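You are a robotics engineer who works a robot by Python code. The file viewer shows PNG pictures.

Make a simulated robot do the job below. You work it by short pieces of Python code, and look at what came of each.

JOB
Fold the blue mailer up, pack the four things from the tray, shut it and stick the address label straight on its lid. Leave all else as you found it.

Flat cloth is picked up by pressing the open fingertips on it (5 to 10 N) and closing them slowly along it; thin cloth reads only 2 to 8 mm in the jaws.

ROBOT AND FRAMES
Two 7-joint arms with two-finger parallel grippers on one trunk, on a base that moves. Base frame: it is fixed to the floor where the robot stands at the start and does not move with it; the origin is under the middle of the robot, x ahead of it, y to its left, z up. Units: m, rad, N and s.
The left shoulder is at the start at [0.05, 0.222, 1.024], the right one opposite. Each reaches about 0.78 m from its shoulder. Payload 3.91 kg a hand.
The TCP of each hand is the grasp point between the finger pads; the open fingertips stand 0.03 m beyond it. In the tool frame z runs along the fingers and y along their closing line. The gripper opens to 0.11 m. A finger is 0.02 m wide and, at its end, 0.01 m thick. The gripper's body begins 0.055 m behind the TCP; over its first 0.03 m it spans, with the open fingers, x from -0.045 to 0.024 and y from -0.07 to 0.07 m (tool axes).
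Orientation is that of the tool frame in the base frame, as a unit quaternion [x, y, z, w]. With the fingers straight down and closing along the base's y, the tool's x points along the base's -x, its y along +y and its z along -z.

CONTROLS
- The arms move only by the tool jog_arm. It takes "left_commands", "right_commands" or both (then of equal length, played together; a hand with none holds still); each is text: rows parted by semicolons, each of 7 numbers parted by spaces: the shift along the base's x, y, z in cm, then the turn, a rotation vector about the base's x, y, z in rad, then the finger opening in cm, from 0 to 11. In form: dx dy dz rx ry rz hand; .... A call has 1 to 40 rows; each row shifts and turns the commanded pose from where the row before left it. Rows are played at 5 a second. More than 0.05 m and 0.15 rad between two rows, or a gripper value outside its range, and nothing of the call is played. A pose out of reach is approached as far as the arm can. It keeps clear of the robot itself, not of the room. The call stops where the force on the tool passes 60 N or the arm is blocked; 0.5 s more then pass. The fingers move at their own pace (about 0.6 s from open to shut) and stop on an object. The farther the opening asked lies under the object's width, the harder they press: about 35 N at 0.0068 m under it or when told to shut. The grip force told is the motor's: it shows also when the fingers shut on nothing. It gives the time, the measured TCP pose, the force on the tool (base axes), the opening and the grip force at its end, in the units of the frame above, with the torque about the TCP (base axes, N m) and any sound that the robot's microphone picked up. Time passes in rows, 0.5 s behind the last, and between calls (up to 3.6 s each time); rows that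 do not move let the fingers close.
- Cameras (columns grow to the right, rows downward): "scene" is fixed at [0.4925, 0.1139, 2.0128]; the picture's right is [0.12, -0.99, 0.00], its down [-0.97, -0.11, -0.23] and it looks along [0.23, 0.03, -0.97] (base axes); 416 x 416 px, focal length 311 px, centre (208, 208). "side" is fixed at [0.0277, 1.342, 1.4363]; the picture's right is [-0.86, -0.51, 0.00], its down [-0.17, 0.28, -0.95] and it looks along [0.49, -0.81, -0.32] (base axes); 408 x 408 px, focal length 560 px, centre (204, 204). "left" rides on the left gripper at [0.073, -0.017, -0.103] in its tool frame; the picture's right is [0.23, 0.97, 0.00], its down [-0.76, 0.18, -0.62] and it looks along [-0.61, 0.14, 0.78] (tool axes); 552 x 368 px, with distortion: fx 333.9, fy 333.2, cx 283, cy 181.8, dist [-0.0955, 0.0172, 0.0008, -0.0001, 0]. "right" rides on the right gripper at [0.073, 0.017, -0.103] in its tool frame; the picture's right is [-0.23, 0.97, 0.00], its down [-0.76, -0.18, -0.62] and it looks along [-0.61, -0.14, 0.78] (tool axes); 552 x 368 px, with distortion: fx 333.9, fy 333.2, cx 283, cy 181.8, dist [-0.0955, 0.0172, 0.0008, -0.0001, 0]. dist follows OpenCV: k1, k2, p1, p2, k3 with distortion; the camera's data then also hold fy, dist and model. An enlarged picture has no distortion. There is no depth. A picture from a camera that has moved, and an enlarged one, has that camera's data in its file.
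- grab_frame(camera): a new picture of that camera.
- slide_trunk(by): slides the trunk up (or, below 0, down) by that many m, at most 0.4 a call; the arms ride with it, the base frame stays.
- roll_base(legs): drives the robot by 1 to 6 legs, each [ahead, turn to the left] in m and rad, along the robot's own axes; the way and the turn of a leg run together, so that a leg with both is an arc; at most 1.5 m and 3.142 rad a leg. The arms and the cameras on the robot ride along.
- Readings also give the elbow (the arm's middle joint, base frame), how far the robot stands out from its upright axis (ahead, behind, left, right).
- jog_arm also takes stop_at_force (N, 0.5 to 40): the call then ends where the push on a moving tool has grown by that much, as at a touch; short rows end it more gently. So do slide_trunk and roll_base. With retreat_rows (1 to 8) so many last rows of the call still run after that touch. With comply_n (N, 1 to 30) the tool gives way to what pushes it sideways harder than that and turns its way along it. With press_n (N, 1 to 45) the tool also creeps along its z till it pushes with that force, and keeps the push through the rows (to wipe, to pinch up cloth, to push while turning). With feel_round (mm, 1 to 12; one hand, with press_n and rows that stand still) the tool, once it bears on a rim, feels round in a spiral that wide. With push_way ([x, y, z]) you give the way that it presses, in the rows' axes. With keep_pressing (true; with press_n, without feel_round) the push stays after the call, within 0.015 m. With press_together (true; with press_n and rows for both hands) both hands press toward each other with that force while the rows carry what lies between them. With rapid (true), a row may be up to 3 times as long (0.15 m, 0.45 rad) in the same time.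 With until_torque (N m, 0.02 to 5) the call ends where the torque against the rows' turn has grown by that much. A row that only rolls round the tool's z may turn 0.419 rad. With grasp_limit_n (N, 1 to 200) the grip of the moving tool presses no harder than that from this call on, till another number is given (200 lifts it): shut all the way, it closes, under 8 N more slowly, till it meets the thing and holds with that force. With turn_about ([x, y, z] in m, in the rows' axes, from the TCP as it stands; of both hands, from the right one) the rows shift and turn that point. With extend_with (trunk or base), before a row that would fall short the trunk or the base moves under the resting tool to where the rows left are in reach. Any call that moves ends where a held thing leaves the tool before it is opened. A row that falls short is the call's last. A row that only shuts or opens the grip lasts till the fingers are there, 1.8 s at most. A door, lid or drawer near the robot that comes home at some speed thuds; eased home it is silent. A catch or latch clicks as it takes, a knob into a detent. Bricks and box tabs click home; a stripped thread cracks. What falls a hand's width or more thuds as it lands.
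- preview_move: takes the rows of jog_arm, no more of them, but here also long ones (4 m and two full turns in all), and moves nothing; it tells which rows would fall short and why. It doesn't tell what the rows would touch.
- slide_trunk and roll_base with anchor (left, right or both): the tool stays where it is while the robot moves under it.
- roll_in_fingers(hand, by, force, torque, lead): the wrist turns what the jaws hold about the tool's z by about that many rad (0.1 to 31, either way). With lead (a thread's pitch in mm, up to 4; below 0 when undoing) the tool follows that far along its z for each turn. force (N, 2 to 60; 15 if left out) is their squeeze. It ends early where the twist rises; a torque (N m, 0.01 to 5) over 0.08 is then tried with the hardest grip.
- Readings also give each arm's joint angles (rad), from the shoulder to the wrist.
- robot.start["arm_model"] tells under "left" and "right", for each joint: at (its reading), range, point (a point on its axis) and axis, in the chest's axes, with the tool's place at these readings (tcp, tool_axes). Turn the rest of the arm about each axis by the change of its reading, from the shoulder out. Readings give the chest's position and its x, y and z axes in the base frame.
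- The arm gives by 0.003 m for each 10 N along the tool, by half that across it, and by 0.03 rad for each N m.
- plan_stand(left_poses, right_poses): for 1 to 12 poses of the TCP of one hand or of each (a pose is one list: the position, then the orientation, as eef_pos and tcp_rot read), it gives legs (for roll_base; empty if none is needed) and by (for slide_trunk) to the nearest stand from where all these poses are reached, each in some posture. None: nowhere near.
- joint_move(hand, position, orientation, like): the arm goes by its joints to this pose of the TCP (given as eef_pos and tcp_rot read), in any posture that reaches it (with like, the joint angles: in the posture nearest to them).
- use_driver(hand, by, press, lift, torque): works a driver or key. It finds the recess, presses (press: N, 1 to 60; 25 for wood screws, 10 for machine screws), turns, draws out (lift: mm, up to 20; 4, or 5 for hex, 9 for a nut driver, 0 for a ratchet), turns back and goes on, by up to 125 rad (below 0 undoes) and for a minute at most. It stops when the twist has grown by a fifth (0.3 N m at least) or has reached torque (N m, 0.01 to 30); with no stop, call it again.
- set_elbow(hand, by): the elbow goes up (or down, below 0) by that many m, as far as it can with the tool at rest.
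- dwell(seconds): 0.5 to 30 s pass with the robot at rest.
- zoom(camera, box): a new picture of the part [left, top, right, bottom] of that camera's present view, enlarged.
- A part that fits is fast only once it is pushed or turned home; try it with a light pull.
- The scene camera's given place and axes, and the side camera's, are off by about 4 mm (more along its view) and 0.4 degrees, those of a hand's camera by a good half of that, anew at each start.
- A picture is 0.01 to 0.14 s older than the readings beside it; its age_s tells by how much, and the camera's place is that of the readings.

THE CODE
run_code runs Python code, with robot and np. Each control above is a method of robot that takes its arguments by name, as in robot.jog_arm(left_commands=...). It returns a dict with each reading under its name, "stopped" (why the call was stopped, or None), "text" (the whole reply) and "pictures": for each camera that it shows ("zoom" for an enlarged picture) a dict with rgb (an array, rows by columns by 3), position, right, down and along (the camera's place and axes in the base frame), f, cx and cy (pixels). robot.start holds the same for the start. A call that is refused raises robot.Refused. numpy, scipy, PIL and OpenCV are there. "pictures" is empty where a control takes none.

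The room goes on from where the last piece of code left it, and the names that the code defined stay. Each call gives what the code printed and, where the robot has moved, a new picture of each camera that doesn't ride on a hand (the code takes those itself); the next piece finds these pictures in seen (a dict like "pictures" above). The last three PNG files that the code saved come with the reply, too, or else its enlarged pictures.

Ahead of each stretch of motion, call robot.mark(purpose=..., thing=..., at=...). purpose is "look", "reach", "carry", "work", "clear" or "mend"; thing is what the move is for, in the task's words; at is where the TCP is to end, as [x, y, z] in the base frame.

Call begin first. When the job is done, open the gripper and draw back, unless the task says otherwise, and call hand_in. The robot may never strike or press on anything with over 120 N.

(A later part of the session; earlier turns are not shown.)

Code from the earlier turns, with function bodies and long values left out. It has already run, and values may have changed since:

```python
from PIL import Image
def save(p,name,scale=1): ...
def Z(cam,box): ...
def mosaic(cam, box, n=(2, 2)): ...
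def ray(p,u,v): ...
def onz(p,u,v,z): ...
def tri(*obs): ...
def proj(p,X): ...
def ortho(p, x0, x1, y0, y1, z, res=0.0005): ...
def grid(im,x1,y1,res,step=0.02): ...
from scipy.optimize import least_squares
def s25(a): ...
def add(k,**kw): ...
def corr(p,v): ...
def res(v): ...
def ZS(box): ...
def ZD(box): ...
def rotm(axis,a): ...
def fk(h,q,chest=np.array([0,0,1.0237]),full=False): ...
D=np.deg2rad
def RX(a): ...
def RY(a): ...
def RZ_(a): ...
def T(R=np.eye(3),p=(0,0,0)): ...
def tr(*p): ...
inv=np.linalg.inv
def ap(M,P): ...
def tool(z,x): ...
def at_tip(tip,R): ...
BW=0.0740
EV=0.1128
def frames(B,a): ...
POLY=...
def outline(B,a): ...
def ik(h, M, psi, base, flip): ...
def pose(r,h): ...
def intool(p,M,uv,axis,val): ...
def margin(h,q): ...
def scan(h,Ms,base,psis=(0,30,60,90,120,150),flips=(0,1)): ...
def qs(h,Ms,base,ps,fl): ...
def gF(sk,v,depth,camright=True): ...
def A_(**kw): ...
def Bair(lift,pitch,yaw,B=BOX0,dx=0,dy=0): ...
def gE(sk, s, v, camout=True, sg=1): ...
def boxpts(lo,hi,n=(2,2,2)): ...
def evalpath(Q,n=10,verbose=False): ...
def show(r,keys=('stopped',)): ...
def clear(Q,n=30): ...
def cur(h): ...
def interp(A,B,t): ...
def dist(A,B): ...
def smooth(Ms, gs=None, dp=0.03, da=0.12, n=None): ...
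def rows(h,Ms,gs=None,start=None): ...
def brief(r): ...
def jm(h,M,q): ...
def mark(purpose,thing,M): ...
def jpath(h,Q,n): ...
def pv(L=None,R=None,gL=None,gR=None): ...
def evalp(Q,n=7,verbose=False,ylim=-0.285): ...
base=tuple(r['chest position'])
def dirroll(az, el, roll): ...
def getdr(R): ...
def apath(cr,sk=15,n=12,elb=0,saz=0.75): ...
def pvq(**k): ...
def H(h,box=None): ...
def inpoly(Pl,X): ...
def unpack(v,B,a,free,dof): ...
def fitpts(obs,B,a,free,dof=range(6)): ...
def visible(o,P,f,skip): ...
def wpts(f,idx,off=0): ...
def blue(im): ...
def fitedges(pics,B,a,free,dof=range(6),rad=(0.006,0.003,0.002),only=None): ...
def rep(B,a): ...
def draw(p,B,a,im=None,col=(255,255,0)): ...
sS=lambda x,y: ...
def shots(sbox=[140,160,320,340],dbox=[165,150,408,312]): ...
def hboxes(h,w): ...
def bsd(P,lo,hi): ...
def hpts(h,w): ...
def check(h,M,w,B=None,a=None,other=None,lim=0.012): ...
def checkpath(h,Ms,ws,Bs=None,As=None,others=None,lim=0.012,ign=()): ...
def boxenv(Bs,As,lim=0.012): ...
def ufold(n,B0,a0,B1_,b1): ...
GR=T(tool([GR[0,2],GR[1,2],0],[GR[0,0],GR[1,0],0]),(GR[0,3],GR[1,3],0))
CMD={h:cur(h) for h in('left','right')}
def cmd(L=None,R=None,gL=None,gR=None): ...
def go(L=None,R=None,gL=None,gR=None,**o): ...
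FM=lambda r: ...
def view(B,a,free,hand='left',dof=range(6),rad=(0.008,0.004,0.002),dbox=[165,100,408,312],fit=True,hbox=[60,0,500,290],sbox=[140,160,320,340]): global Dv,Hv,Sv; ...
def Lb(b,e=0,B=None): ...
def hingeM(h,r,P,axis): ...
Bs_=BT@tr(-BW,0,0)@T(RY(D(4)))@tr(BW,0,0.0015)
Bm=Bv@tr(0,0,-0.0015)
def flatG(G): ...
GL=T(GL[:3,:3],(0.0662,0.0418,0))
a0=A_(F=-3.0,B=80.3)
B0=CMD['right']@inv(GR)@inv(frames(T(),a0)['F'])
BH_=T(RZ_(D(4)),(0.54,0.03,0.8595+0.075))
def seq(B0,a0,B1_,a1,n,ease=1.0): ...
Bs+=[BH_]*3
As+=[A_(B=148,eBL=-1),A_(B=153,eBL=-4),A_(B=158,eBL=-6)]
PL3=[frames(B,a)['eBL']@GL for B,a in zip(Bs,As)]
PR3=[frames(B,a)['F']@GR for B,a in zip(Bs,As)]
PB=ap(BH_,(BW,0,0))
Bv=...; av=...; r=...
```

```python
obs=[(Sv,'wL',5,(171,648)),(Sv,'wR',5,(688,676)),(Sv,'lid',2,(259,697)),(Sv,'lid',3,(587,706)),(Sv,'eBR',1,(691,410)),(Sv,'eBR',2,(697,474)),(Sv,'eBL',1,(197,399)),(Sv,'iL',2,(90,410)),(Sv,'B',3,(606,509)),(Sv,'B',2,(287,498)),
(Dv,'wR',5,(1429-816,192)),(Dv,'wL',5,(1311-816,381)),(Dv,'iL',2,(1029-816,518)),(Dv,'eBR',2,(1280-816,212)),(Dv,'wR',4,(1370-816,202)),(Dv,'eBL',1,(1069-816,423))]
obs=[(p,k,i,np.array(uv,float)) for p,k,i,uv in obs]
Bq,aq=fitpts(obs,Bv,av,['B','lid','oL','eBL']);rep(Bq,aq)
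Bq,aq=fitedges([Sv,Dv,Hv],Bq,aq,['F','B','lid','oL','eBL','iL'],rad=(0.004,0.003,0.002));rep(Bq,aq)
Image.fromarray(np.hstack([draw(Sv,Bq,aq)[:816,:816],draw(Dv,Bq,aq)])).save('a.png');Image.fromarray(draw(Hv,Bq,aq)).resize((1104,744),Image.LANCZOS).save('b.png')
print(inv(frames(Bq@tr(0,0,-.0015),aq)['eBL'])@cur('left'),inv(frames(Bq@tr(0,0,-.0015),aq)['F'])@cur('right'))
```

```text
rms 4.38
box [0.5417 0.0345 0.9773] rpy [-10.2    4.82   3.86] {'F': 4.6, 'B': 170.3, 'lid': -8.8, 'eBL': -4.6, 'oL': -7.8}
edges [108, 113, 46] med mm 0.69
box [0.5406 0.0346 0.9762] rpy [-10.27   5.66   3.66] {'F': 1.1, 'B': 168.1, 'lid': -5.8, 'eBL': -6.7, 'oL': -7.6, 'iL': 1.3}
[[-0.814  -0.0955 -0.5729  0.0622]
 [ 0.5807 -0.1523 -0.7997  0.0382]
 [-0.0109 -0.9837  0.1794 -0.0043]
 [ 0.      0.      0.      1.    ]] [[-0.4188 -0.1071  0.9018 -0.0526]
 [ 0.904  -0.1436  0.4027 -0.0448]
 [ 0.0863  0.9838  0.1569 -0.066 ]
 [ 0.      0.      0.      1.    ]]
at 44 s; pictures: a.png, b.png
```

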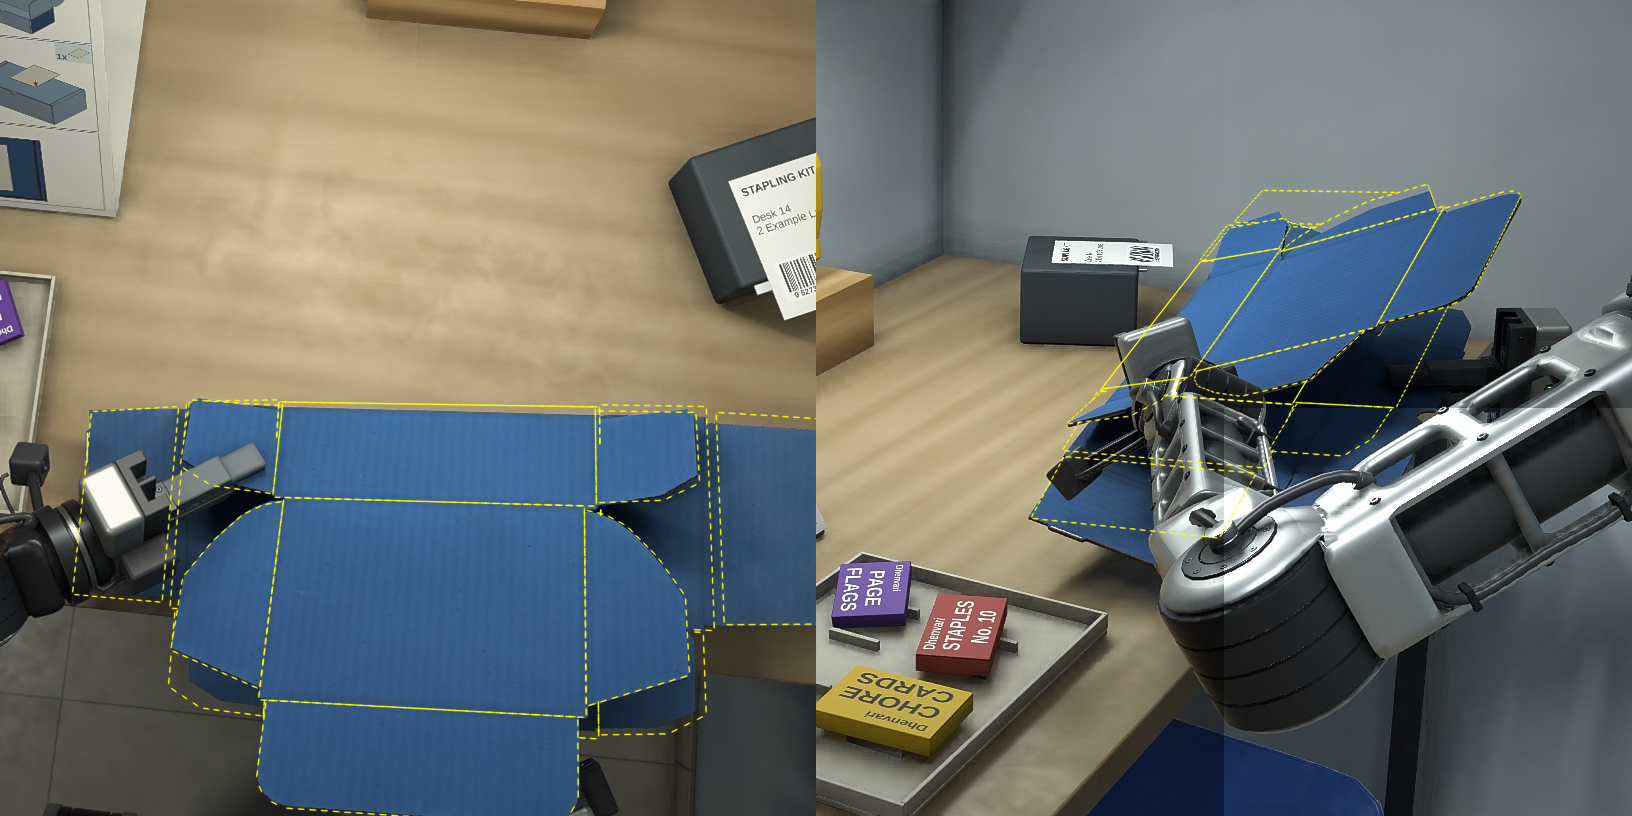

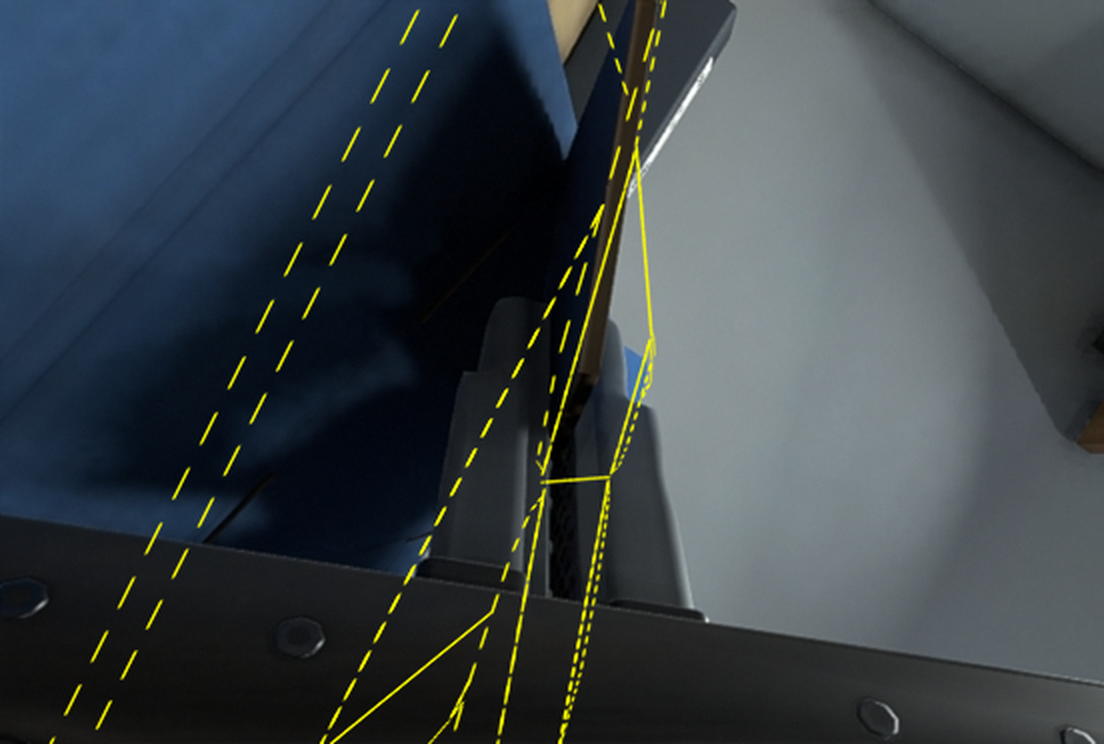

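```python
def fit2(obs,B,a,free,anch):
    def res(v):
        B2,a2=unpack(v,B,a,free,list(range(6)));f=frames(B2,a2)
        r=[(proj(p,ap(f[k],[*POLY[k][i],0.0]))[0]-uv) for p,k,i,uv in obs]+[v[6:]*1.0]
        for k,G,M in anch:r.append(((f[k]@G)[:3,3]-M[:3,3])*1000)
        return np.concatenate(r)
    s=least_squares(res,np.zeros(6+len(free)),loss='soft_l1',f_scale=2,x_scale=0.01);print(s.fun.round(0));return unpack(s.x,B,a,free,list(range(6)))
Bq,aq=fit2(obs,BH_@T(RX(D(-7))),A_(B=142),['F','B','lid','oL','eBL'],[('F',GR,cur('right')),('eBL',GL,cur('left'))]);rep(Bq,aq)
Bq,aq=fitedges([Sv,Dv,Hv],Bq,aq,['F','B','lid','oL','eBL','iL'],rad=(0.004,0.003,0.002));rep(Bq,aq)
Image.fromarray(np.hstack([draw(Sv,Bq,aq)[:816,:816],draw(Dv,Bq,aq)])).save('a.png');Image.fromarray(draw(Hv,Bq,aq)).resize((1104,744),Image.LANCZOS).save('b.png')
```

```text
[  1.   2.   2.  -2.   1.   2.   0.  10.   4.   6.   3.   9.  -5.  -1.   1.  -0.  -9.  -4. -13.  -1.  -2.  -7.  -1.   1.  -0.  -0.   5.   9.  -2.   0.  -4.
   1.  -0.   0.  -0.  -0.  -0.   5.  -1.   1.  -3.   2.  -0.]
box [0.5398 0.0288 0.9479] rpy [-10.39 -10.25   6.64] {'F': -0.7, 'B': 146.8, 'lid': -0.7, 'eBL': -12.8, 'oL': -3.2}
edges [220, 188, 48] med mm 0.39
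box [0.538  0.0294 0.9441] rpy [ -9.66 -10.44   6.14] {'F': 5.0, 'B': 143.8, 'lid': 1.9, 'eBL': -12.8, 'oL': -4.3, 'iL': 3.4}
at 44 s; pictures: a.png, b.png
```

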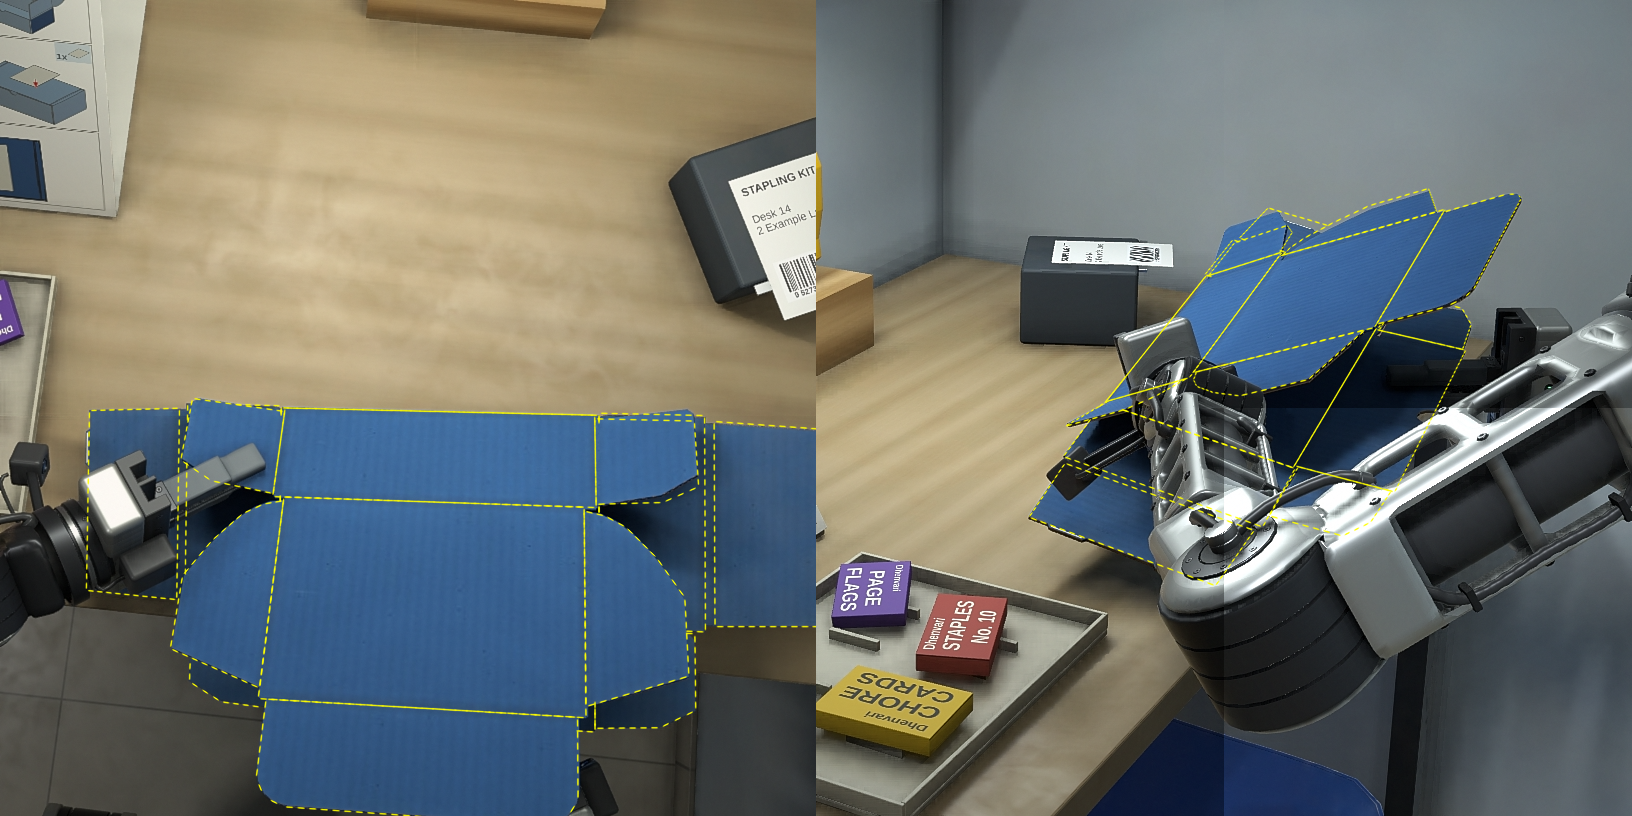

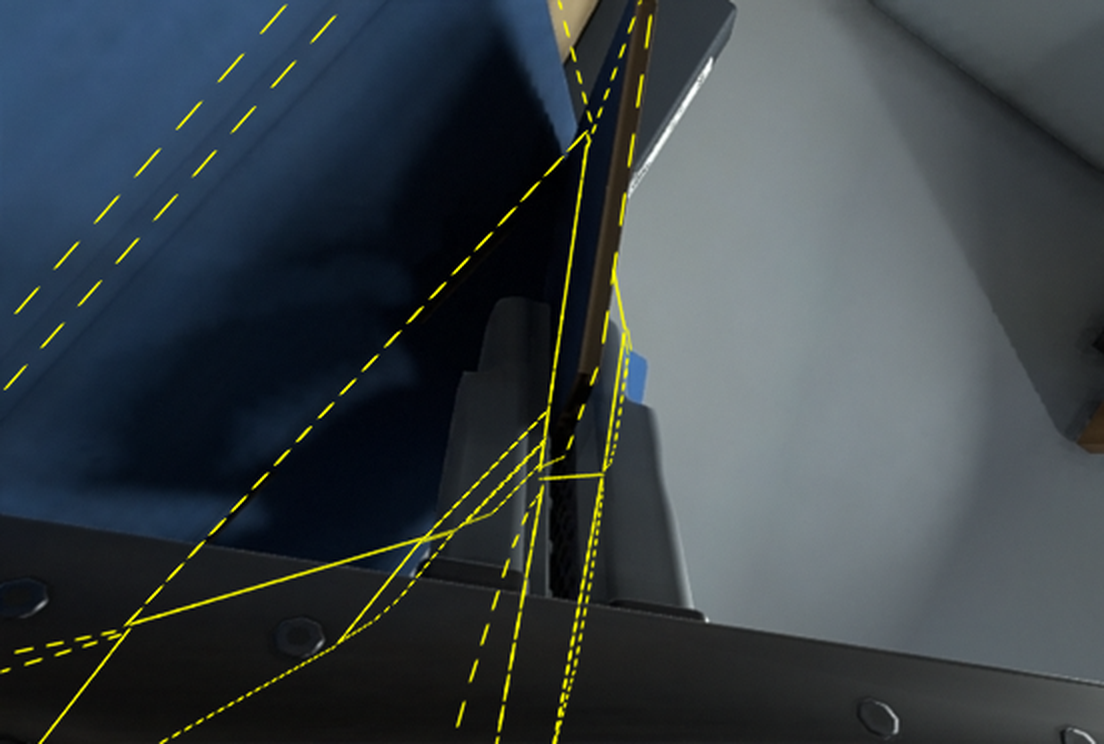

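```python
def trajs(Bs,As):return [frames(B,a)['eBL']@GL for B,a in zip(Bs,As)],[frames(B,a)['F']@GR for B,a in zip(Bs,As)]
BM=T(RZ_(D(0)),(0.535,0.05,0.8595+0.055))
Bs1,As1=seq(BH_,A_(B=158,eBL=-6),BH_,A_(B=140),3);b,a_=seq(BH_,A_(B=140),BM,A_(B=84),8);Bs1+=b;As1+=a_
for yaw,x,y in((0,0.535,0.06),(-10,0.535,0.07),(-18,0.535,0.08),(-10,0.53,0.11)):
  for emax in(125,135):
    BE=T(RZ_(D(yaw)),(x,y,0.8595+0.055))
    Bs2,As2=seq(BM,A_(B=84),BE,A_(B=84,eBL=emax),14)
    PL,PR=trajs(Bs1+Bs2,As1+As2);s=ik('left',PL[-1],D(70),base,0)
    print(yaw,y,emax,None if s is None else s[0].round(2),pvq(L=PL,R=PR))
    print('    ',check('left',PL[-1],0.003,BE,As2[-1],('right',PR[-1],0.003),0.02));boxenv([BE],[As2[-1]],0.03)
```

```text
0 0.06 125 [ 1.14 -0.22 -1.28  1.2   0.12 -1.99  1.6 ] every row is in reach
     {'f+:B': 9, 'f-:B': 2, 'f+:lid': 17, 'f-:lid': 13, 'f+:eBL': 0, 'f-:eBL': 0, 'f+:wL': 19, 'f-:wL': 18}
 box vs room {'iL:tray': (28, 1)}
0 0.06 135 [ 1.18 -0.35 -1.26  0.94  0.12 -2.01  1.68] every row is in reach
     {'f+:B': 8, 'f-:B': 0, 'f+:lid': 16, 'f-:lid': 10, 'palm:lid': 11, 'f+:eBL': 0, 'f-:eBL': 0, 'f+:wL': 19, 'f-:wL': 17}
 box vs room {'iL:tray': (28, 1)}
-10 0.07 125 [ 1.12 -0.14 -1.27  1.3   0.12 -1.87  1.48] every row is in reach
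     {'f+:B': 9, 'f-:B': 2, 'f+:lid': 17, 'f-:lid': 13, 'f+:eBL': 0, 'f-:eBL': 0, 'f+:wL': 19, 'f-:wL': 18}
 box vs room {'iL:tray': (22, 1)}
-10 0.07 135 [ 1.16 -0.27 -1.27  1.07  0.1  -1.92  1.57] every row is in reach
     {'f+:B': 8, 'f-:B': 0, 'f+:lid': 16, 'f-:lid': 10, 'palm:lid': 11, 'f+:eBL': 0, 'f-:eBL': 0, 'f+:wL': 19, 'f-:wL': 17}
 box vs room {'iL:tray': (22, 1)}
-18 0.08 125 [ 1.12 -0.08 -1.27  1.36  0.13 -1.77  1.38] right hand would fall short: row 21, 22, 23, 24, 25 (row 21: the arm would meet the robot's body
     {'f+:B': 9, 'f-:B': 2, 'f+:lid': 17, 'f-:lid': 13, 'f+:eBL': 0, 'f-:eBL': 0, 'f+:wL': 19, 'f-:wL': 18}
 box vs room {'iL:tray': (22, 1)}
-18 0.08 135 [ 1.14 -0.2  -1.27  1.17  0.1  -1.84  1.48] right hand would fall short: row 21, 22, 23, 24, 25 (row 21: the arm would meet the robot's body
     {'f+:B': 8, 'f-:B': 0, 'f+:lid': 16, 'f-:lid': 10, 'palm:lid': 11, 'f+:eBL': 0, 'f-:eBL': 0, 'f+:wL': 19, 'f-:wL': 17}
 box vs room {'iL:tray': (22, 1)}
-10 0.11 125 [ 1.1  -0.01 -1.26  1.47  0.13 -1.91  1.47] right hand would fall short: row 23, 24, 25 (row 23: the arm would meet the robot's body
     {'f+:B': 9, 'f-:B': 2, 'f+:lid': 17, 'f-:lid': 13, 'f+:eBL': 0, 'f-:eBL': 0, 'f+:wL': 19, 'f-:wL': 18}
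 box vs room {'iL:tray': (22, 1)}
-10 0.11 135 [ 1.13 -0.12 -1.27  1.28  0.11 -1.98  1.56] right hand would fall short: row 23, 24, 25 (row 23: the arm would meet the robot's body
     {'f+:B': 8, 'f-:B': 0, 'f+:lid': 16, 'f-:lid': 10, 'palm:lid': 11, 'f+:eBL': 0, 'f-:eBL': 0, 'f+:wL': 19, 'f-:wL': 17}
 box vs room {'iL:tray': (22, 1)}
at 44 s; pictures: scene, side
```

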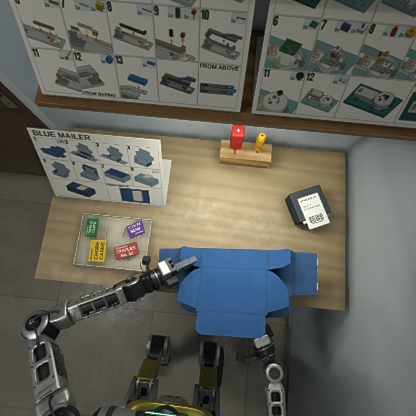

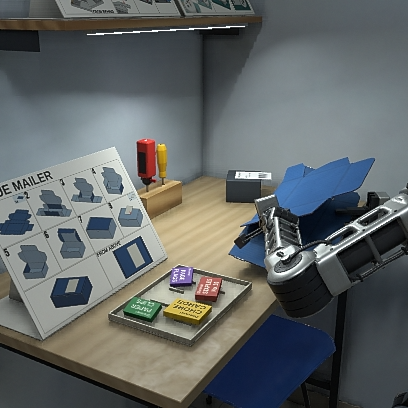

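```python
PL,PR=trajs(Bs1,As1);PL+=[PL[-1]]*2;PR+=[PR[-1]]*2
assert pv(L=PL,R=PR)
mark('work','blue mailer back wall',PL[-1])
r=go(L=PL,R=PR);print('M',hingeM('left',r,ap(BM,(BW,0,0)),BM[:3,1]))
Bv,av=view(BM@tr(0,0,0.0015),As1[-1],['F','B','lid','oL','eBR','oR'],rad=(0.012,0.006,0.003,0.002))
Bm=Bv@tr(0,0,-0.0015)
print(inv(frames(Bm,av)['eBL'])@cur('left'),'\n',GL,'\n',inv(frames(Bm,av)['F'])@cur('right'),'\n',GR)
```

```text
preview: every row is in reach
t 46.7 stopped None chest [0.061, 0.1919, 1.1799]
  left [0.6172, 0.2047, 0.9816] F [-2.7, 0.5, 0.0] M [0.37, 0.16, -0.14] w 0.0021 gf 34.6 q [1.269, 0.387, -1.307, 1.021, 2.173, -1.141, -1.15] el [0.3855, 0.509, 1.1006]
  right [0.4051, 0.0024, 0.9156] F [2.9, -0.5, -0.4] M [-0.26, -0.02, -0.45] w 0.0024 gf 34.4 q [-0.675, 0.243, 0.054, 2.225, 1.868, -0.332, -0.077] el [-0.0534, -0.1038, 0.9418]
  >> left_mean force: [-2.31, 0.41, -0.88]
  >> right_mean force: [2.47, -0.43, -0.65]
  >> left joints allow a turn about the tool's z of: [1.92, -4.363]
  >> right joints allow a turn about the tool's z of: [3.84, -2.967]
   err left [1.3 0.1 1.3] mm 0.018 rad
   err right [ 0.3 -1.7  1.1] mm 0.008 rad
M -0.021
edges [258, 196, 48] med mm 0.41
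box [0.5363 0.0505 0.9185] rpy [-0.41  1.12  0.45] {'F': -5.7, 'B': 85.7, 'lid': -0.9, 'eBR': -1.7, 'oL': -2.3, 'oR': -1.0}
[[-0.8187 -0.0192 -0.5739  0.0676]
 [ 0.5742 -0.0189 -0.8185  0.0402]
 [ 0.0049 -0.9996  0.0265 -0.0017]
 [ 0.      0.      0.      1.    ]] 
 [[-0.8295 -0.     -0.5585  0.0662]
 [ 0.5585  0.     -0.8295  0.0418]
 [ 0.     -1.      0.      0.    ]
 [ 0.      0.      0.      1.    ]] 
 [[-0.4135  0.0789  0.9071 -0.0577]
 [ 0.9096 -0.0084  0.4154 -0.0471]
 [ 0.0404  0.9968 -0.0683  0.0014]
 [ 0.      0.      0.      1.    ]] 
 [[-0.4298  0.      0.9029 -0.0562]
 [ 0.9029 -0.      0.4298 -0.0459]
 [ 0.      1.      0.      0.    ]
 [ 0.      0.      0.      1.    ]]
at 47 s; pictures: scene, side, a.png, b.png
```

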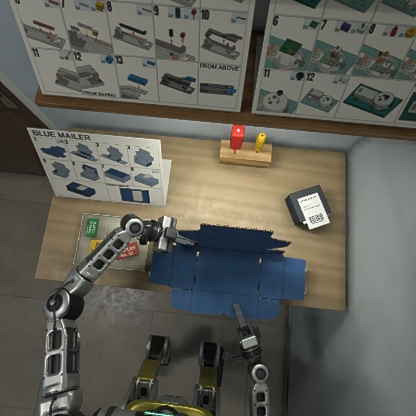

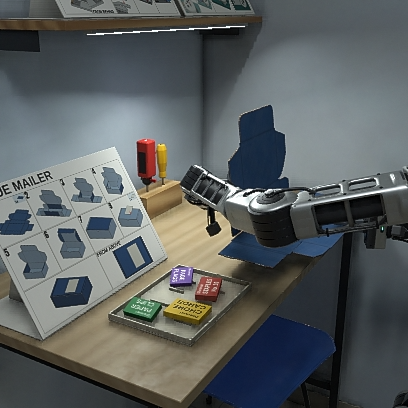

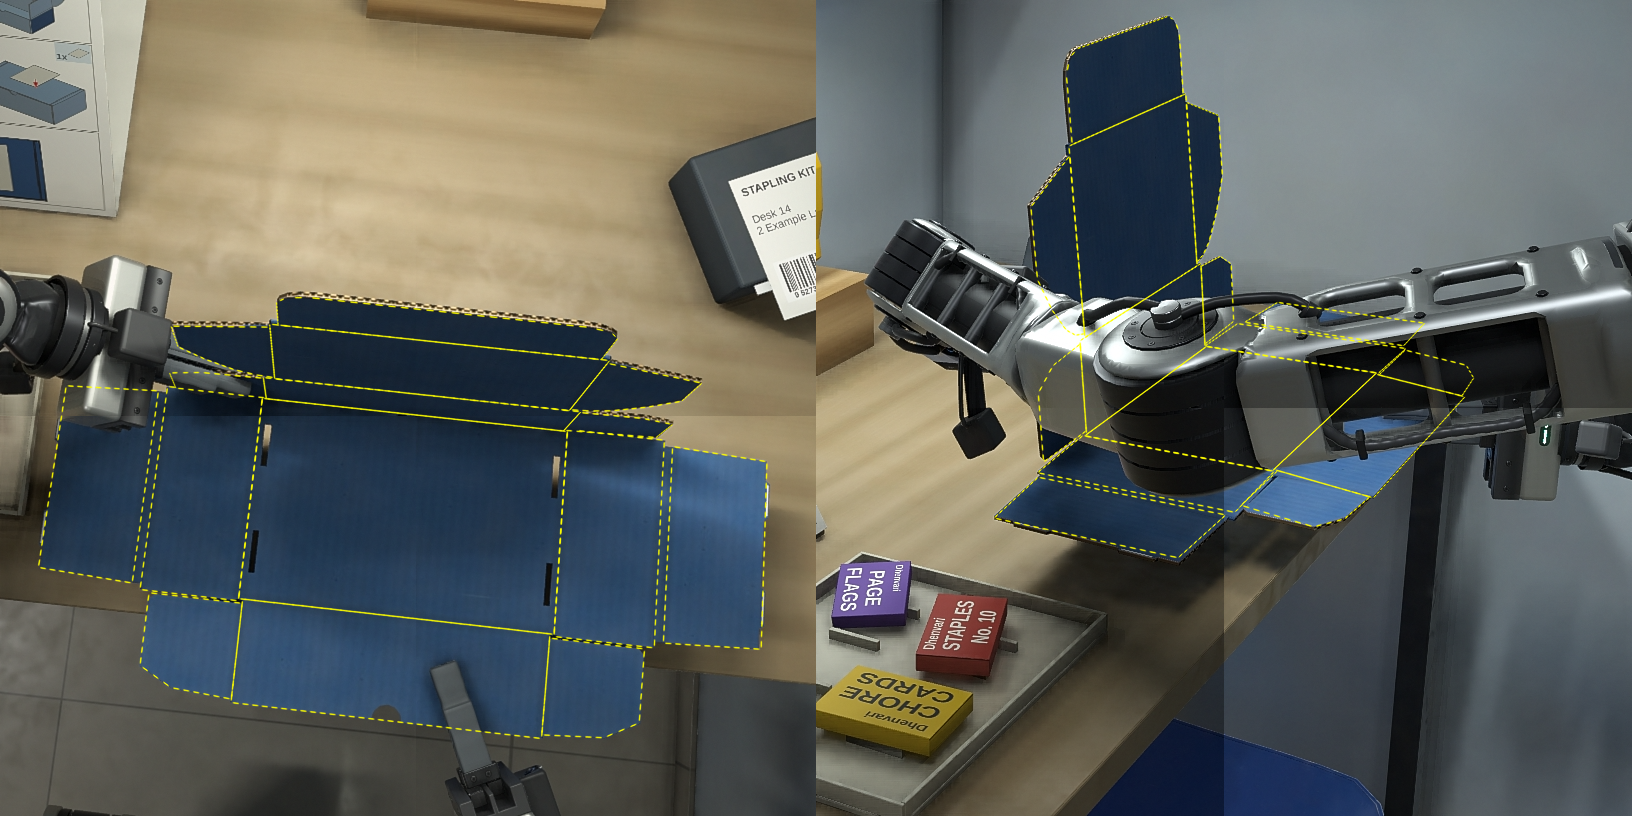

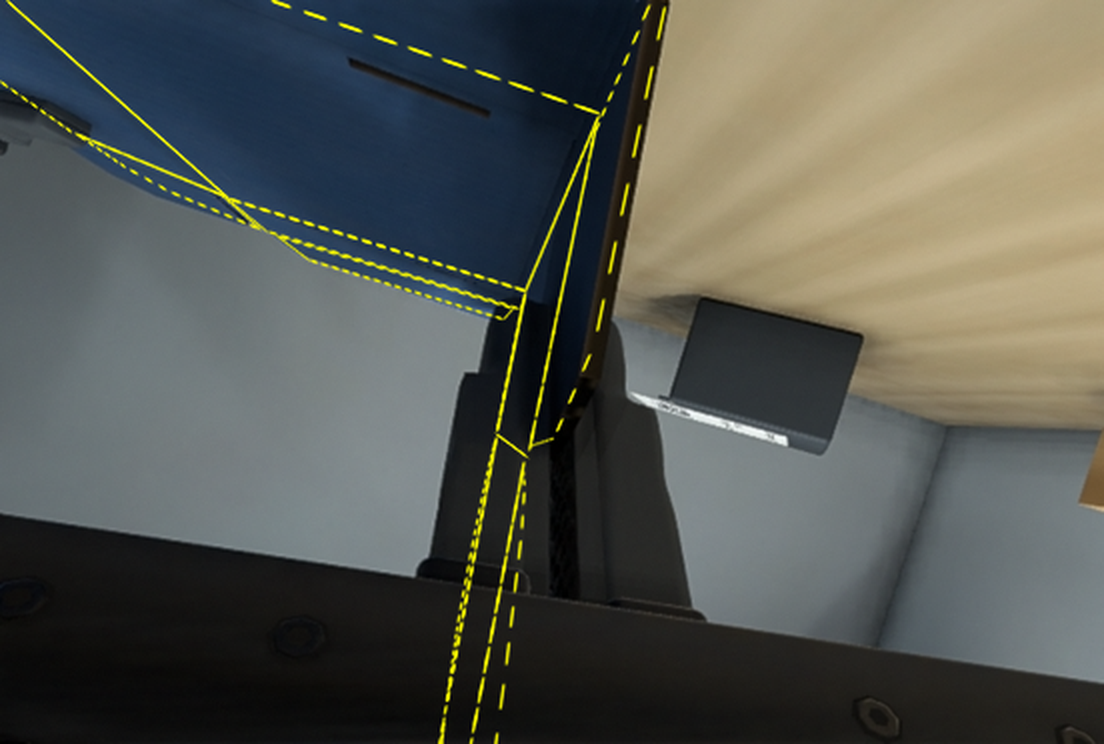

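```python
GL=T(GL[:3,:3],(0.067,0.0412,0))
BE=T(RZ_(D(-3)),(0.535,0.05,0.8595+0.055))
Bs2,As2=seq(BM,A_(B=84),BE,A_(B=84,eBL=84),11)
PLa,PRa=trajs(Bs2,As2);PLa=[tr(-0.001,0,0)@M for M in PLa]
# push phase in the back wall's frame: x along the wall (up), y left, z inward normal
def earpush(e,r,gap,az,s=0.045,el=34,sg=1):
    # outer finger's pad-side tip edge touches the ear's outer face at radius r
    z=np.array([-np.sin(D(el)),-sg*np.cos(D(el))*np.cos(D(az)),-np.cos(D(el))*np.sin(D(az))]);R=tool(z,[-1,0,0])
    n=np.array([0,sg*np.sin(D(az)),-np.cos(D(az))]) # toward the outer finger
    c=np.array([s,sg*(EV+r*np.cos(D(e))+0.0015*np.sin(D(e))),r*np.sin(D(e))-0.0015*np.cos(D(e))])
    return at_tip(c-n*gap/2,R)
Wf=frames(BE,A_(B=84))['B']
print(inv(Wf)@PLa[-1],earpush(84,0.016,0.003,84,0.05))
steps=[(80,0.026,0.03,84,84),(82,0.038,0.05,84,84),(100,0.042,0.052,85,81),(116,0.042,0.054,86,77),(130,0.042,0.056,87,72),(143,0.042,0.056,88,67),(146,0.042,0.056,88,64)]
PLb=[frames(BE,A_(B=b))['B']@earpush(e,r_,g,84,0.046,el=34-(84-b)*0.8) for e,r_,g,az,b in steps];gb=[g*100 for e,r_,g,az,b in steps]
for M,(e,r_,g,az,b) in zip(PLb,steps):print(e,M[:3,3],getdr(M[:3,:3]),check('left',M,g,BE@tr(-BW,0,0)@T(RY(D(3)))@tr(BW,0,0),A_(B=b+3,eBL=e,F=-3),('right',PRa[-1],0.003),0.012))
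pv(L=PLa+PLb,R=PRa+[PRa[-1]]*len(PLb))
```

```text
[[-0.8295 -0.     -0.5585  0.0669]
 [ 0.0584  0.9945 -0.0867  0.1171]
 [ 0.5554 -0.1045 -0.825   0.042 ]
 [ 0.      0.      0.      1.    ]] [[-0.829   0.     -0.5592  0.0668]
 [ 0.0585  0.9945 -0.0867  0.1171]
 [ 0.5561 -0.1045 -0.8245  0.0406]
 [ 0.      0.      0.      1.    ]]
80 [0.5697 0.1548 0.9823] [ -9.5 -40.    0.8] {'f+:eBL': -2}
82 [0.5562 0.1463 0.9837] [ -9.5 -40.    0.8] {'f+:eBL': -1}
100 [0.5541 0.1329 0.9864] [ -9.7 -40.5   1.2] {'f+:eBL': -1}
116 [0.5605 0.1204 0.9884] [-10.  -41.3   1.8] {'f+:eBL': -1}
130 [0.5701 0.1102 0.9896] [-10.4 -42.3   2.5] {'f+:eBL': -1}
143 [0.5811 0.1029 0.9889] [-10.7 -43.2   3.2] {'f+:eBL': 0}
146 [0.5856 0.1014 0.9887] [-10.9 -43.8   3.6] {'f+:eBL': 1}
preview: every row is in reach
at 47 s; pictures: scene, side
```

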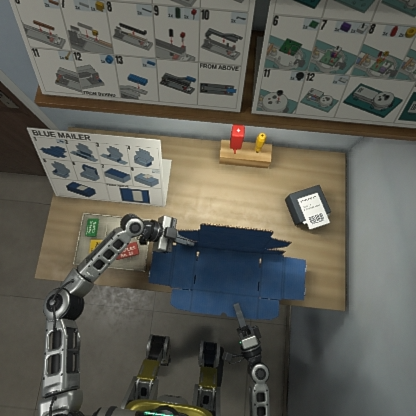

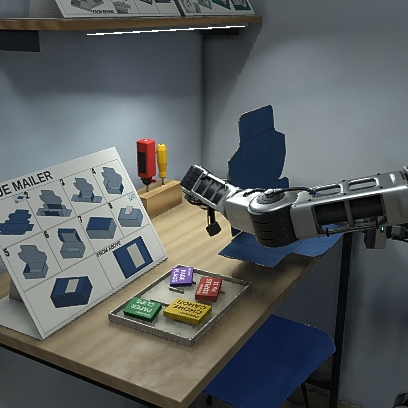

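```python
mark('work','blue mailer back left ear',PLb[-1])
r=go(L=PLa,R=PRa)
if r['stopped'] is None and FM(r)<12:
    r=go(L=[PLa[-1],PLa[-1]]+PLb[:2],gL=[1.8,2.8]+[4.2,5.0])
Bsag=BE@tr(-BW,0,0)@T(RY(D(3)))@tr(BW,0,0.0015)
Bv,av=view(Bsag,A_(B=85,F=-3,eBL=80),['B','lid','eBL'],rad=(0.02,0.012,0.006,0.003,0.002))
```

```text
t 49.4 stopped None chest [0.0613, 0.1917, 1.1796]
  left [0.5834, 0.1655, 0.9843] F [0.8, 1.3, -0.4] M [0.09, -0.03, 0.05] w 0.0021 gf 34.5 q [1.372, 0.272, -1.595, 1.763, 0.501, -1.367, 1.454] el [0.3982, 0.4741, 1.1205]
  right [0.4023, 0.0088, 0.9137] F [-0.9, -1.7, -1.0] M [0.05, 0.03, -0.16] w 0.0024 gf 35.2 q [-0.695, 0.204, 0.017, 2.244, 1.841, -0.271, -0.091] el [-0.0598, -0.0906, 0.9414]
  >> left joints allow a turn about the tool's z of: [5.236, -2.618]
  >> right joints allow a turn about the tool's z of: [4.014, -2.967]
   err left [ 3.1  0.7 -1.1] mm 0.008 rad
   err right [-0.3 -2.2 -0.8] mm 0.018 rad
t 50.9 stopped None chest [0.0613, 0.1917, 1.1794]
  left [0.5572, 0.1474, 0.9833] F [0.8, 0.9, 1.1] M [0.0, -0.01, -0.03] w 0.0504 gf 0.1 q [1.37, 0.223, -1.613, 1.81, 0.483, -1.436, 1.52] el [0.3997, 0.4573, 1.1198]
  right [0.4019, 0.0092, 0.9137] F [-0.2, -0.4, -1.6] M [0.0, 0.12, -0.03] w 0.0024 gf 35.0 q [-0.696, 0.202, 0.016, 2.246, 1.836, -0.271, -0.098] el [-0.0611, -0.0917, 0.9457]
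  >> left joints allow a turn about the tool's z of: [4.014, -2.443]
   err left [ 1.   1.1 -0.4] mm 0.004 rad
edges [282, 198, 18] med mm 0.5
box [0.5351 0.05   0.911 ] rpy [ 0.48  2.95 -2.66] {'F': -3.0, 'B': 85.7, 'lid': 0.3, 'eBL': 83.9}
at 51 s; pictures: scene, side, a.png, b.png
```

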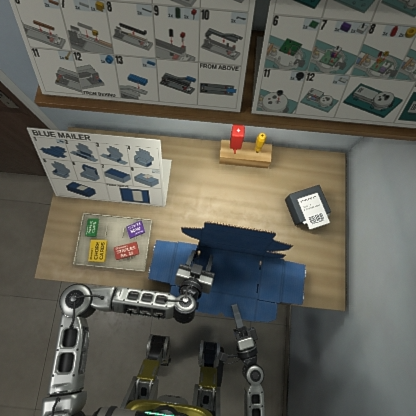

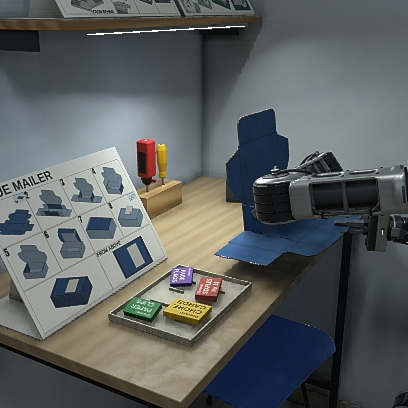

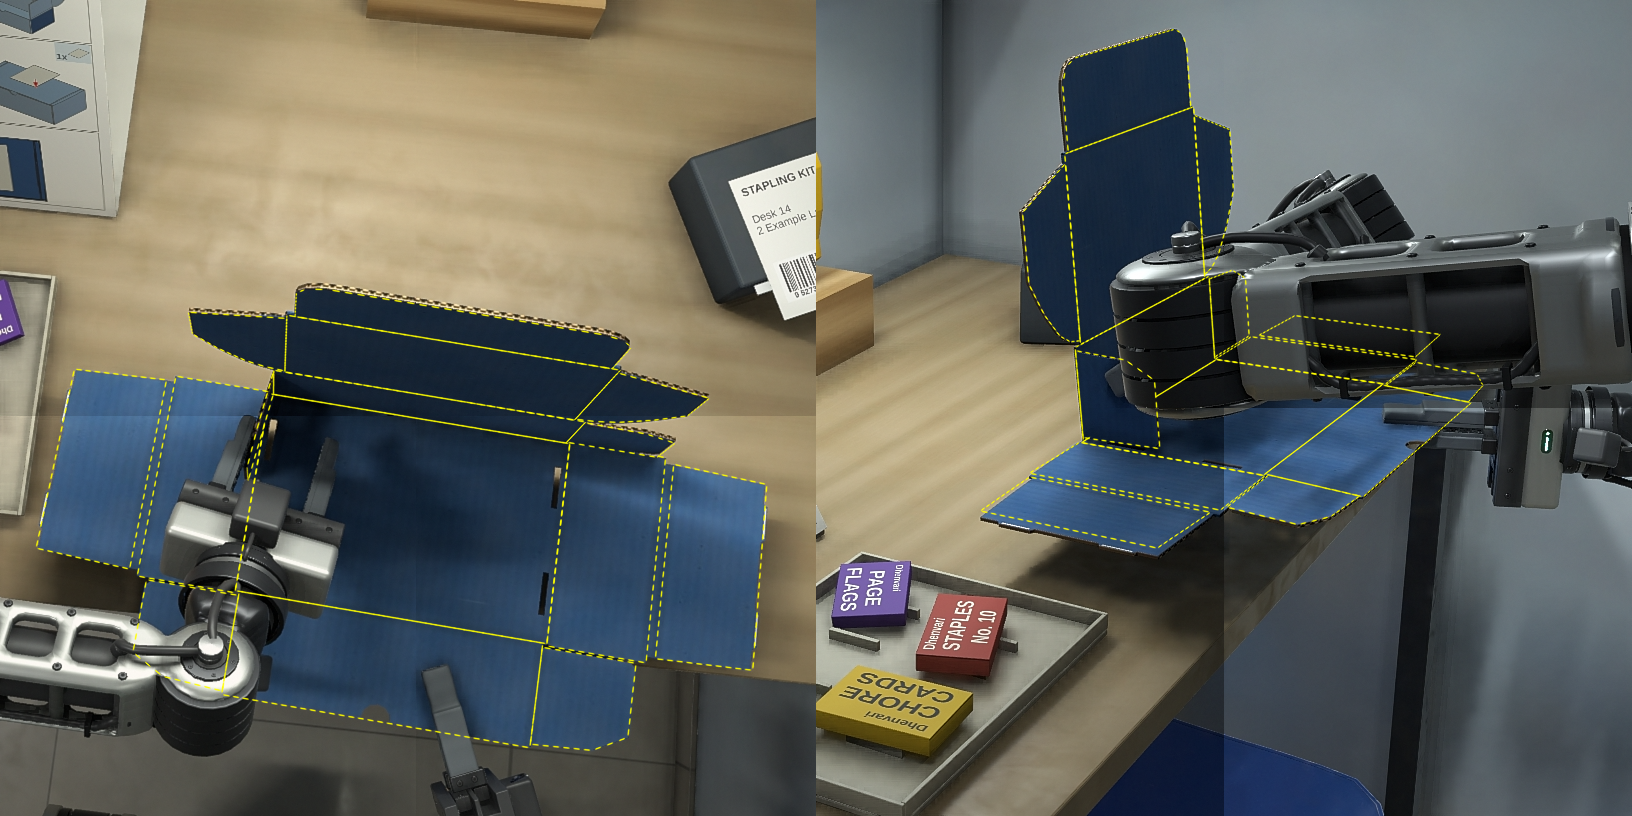

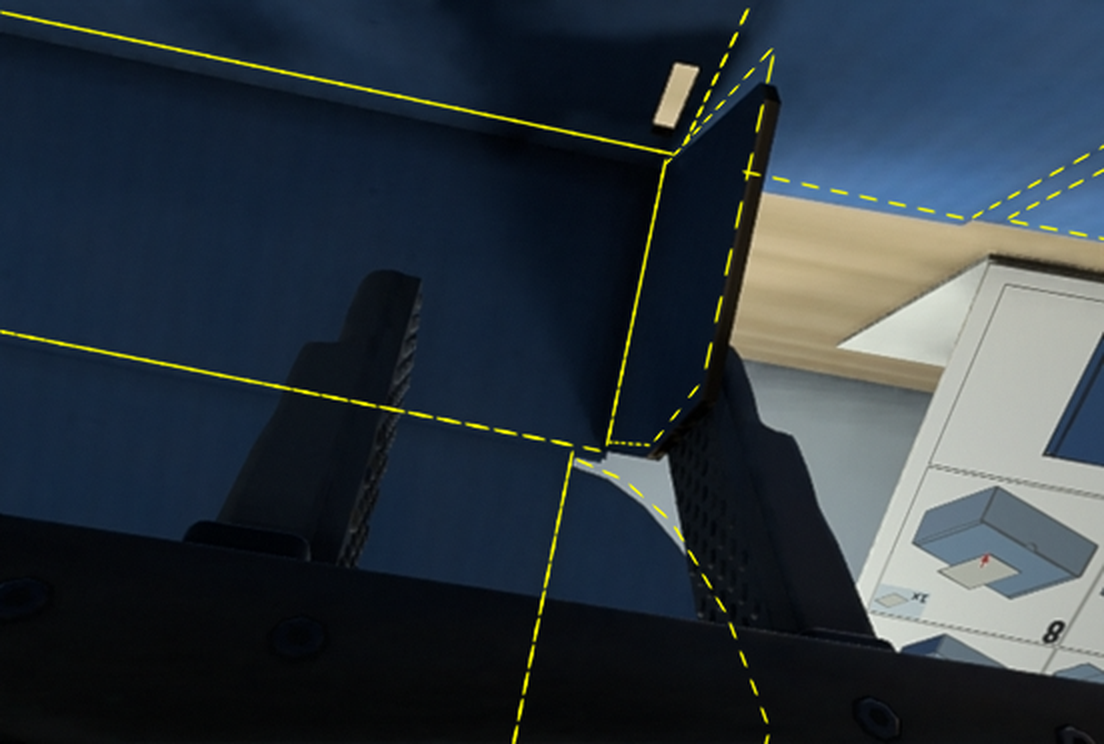

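```python
r=go(L=PLb[2:6]+[PLb[5]],gL=gb[2:6]+[gb[5]])
Bv,av=view(Bv,A_(B=70,F=-3,eBL=140),['B','lid','eBL'],rad=(0.03,0.015,0.006,0.003,0.002))
```

```text
t 52.4 stopped None chest [0.0613, 0.1917, 1.1794]
  left [0.5805, 0.1035, 0.9899] F [-0.1, 0.7, 0.4] M [-0.01, -0.01, 0.03] w 0.0554 gf 0.1 q [1.374, 0.072, -1.552, 1.569, 0.574, -1.388, 1.436] el [0.4038, 0.4172, 1.1199]
  right [0.4024, 0.0114, 0.9146] F [1.4, -0.4, -0.5] M [-0.07, 0.24, -0.12] w 0.0024 gf 34.8 q [-0.695, 0.206, 0.012, 2.244, 1.834, -0.267, -0.094] el [-0.0593, -0.0918, 0.9439]
  >> left joints allow a turn about the tool's z of: [4.712, -2.443]
   err left [-0.6  0.6  1. ] mm 0.007 rad
edges [198, 159, 39] med mm 0.43
box [0.5349 0.0515 0.9006] rpy [ 0.12  7.2  -2.57] {'F': -3.0, 'B': 53.0, 'lid': 20.0, 'eBL': 123.3}
at 52 s; pictures: scene, side, a.png, b.png
```

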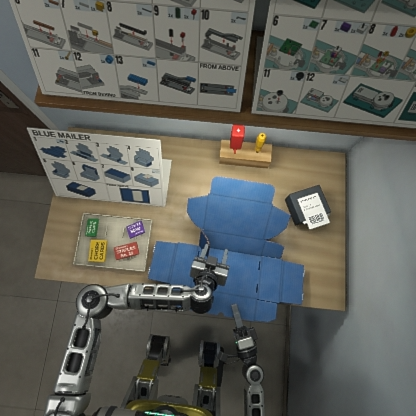

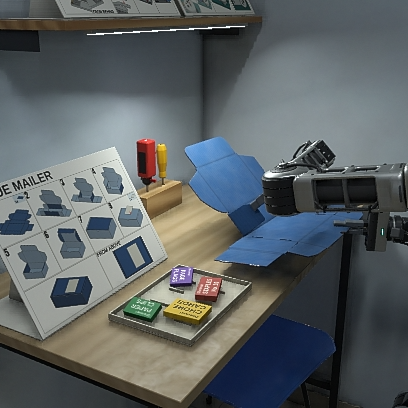

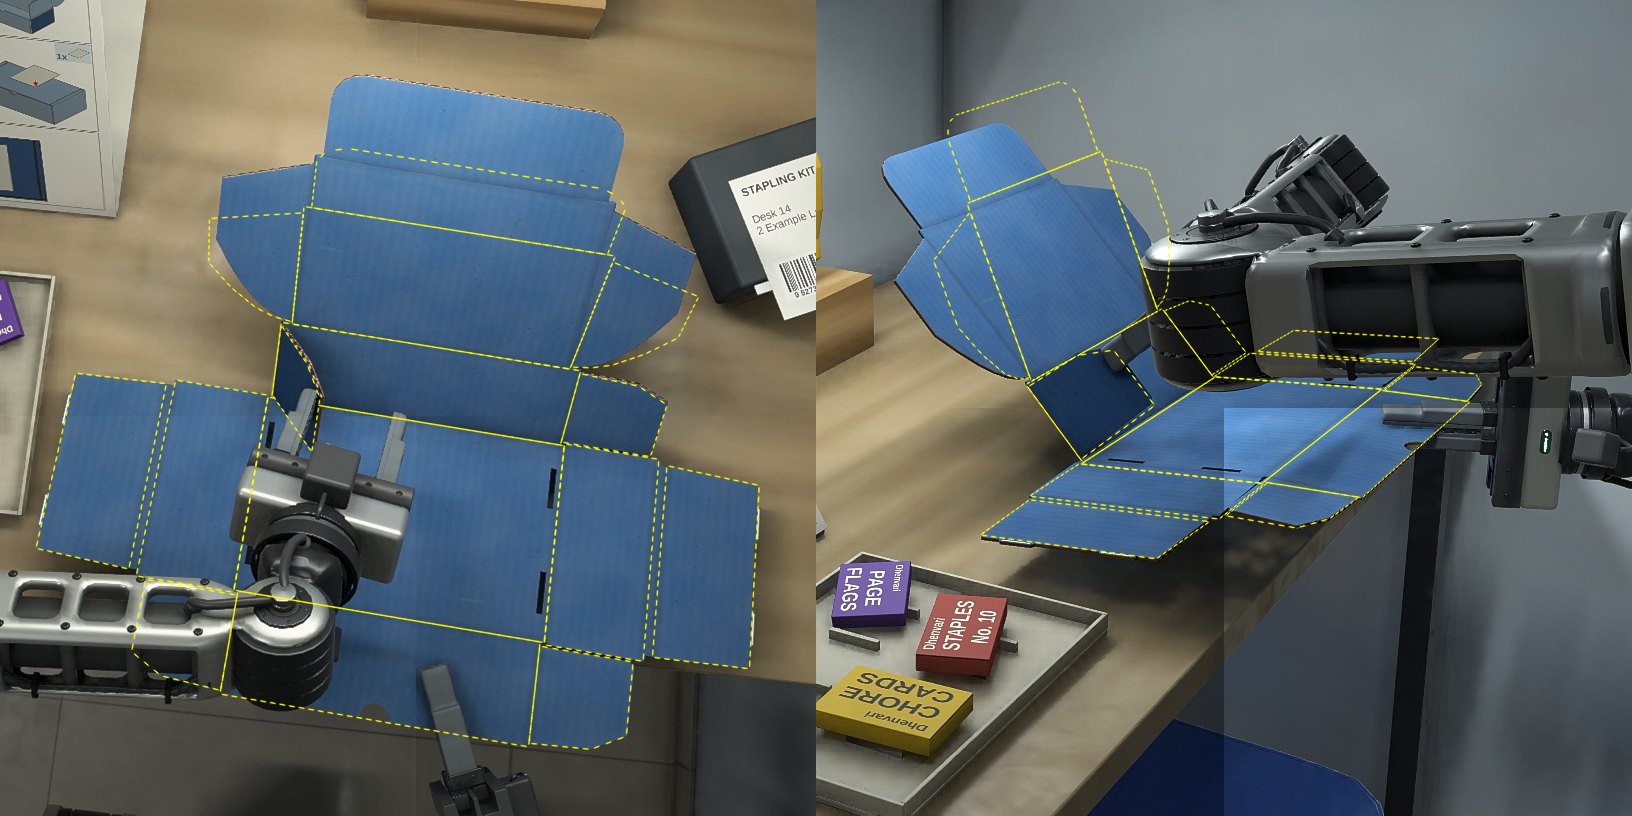

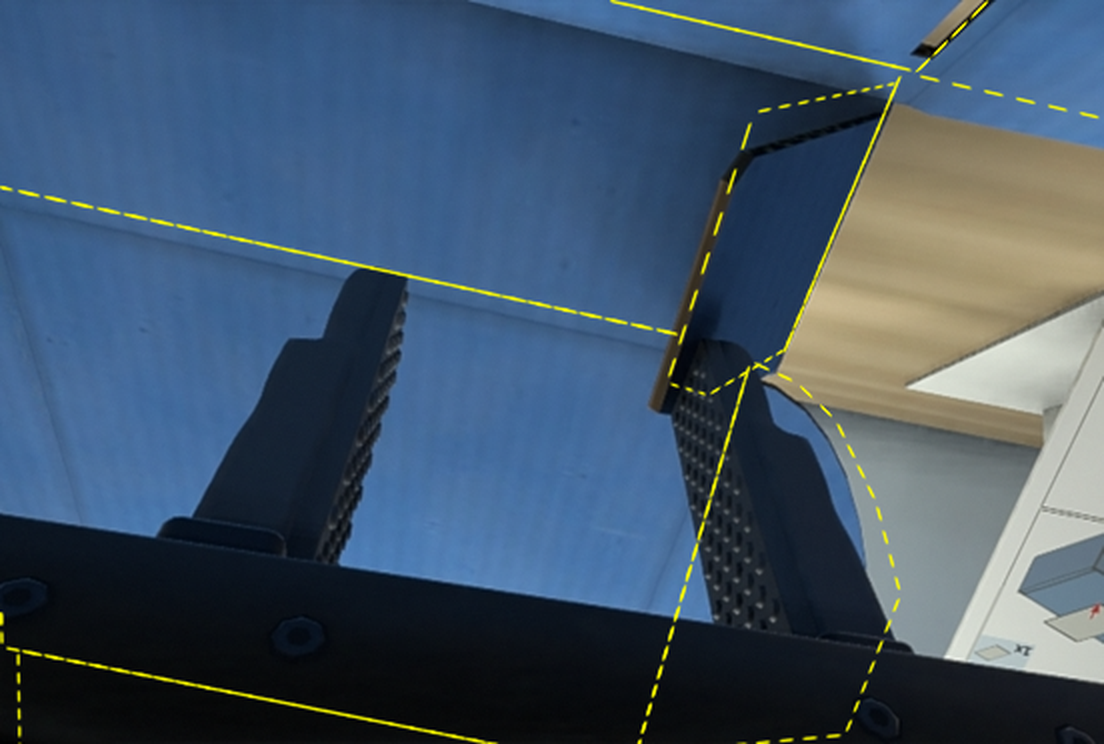

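```python
av['lid']=-1;av['F']=-7
Bv,av=fitedges([Sv,Dv,Hv],Bv,av,['B','lid','eBL'],rad=(0.008,0.004,0.002));rep(Bv,av)
Bm=Bv@tr(0,0,-0.0015);fe=frames(Bm,av)['eBL']
tips=ap(cur('left'),[(x,0.0277,0.03) for x in(-.01,.01)]);print(ap(inv(fe),tips))
Image.fromarray(np.hstack([draw(Sv,Bv,av)[:816,:816],draw(Dv,Bv,av)])).save('a.png')
```

```text
edges [291, 209, 36] med mm 0.49
box [0.535  0.0513 0.9033] rpy [ 0.42  7.78 -2.55] {'F': -7.0, 'B': 53.0, 'lid': -0.2, 'eBL': 122.5}
[[ 0.0601  0.0669 -0.0023]
 [ 0.0401  0.066  -0.0027]]
at 52 s; pictures: a.png
```

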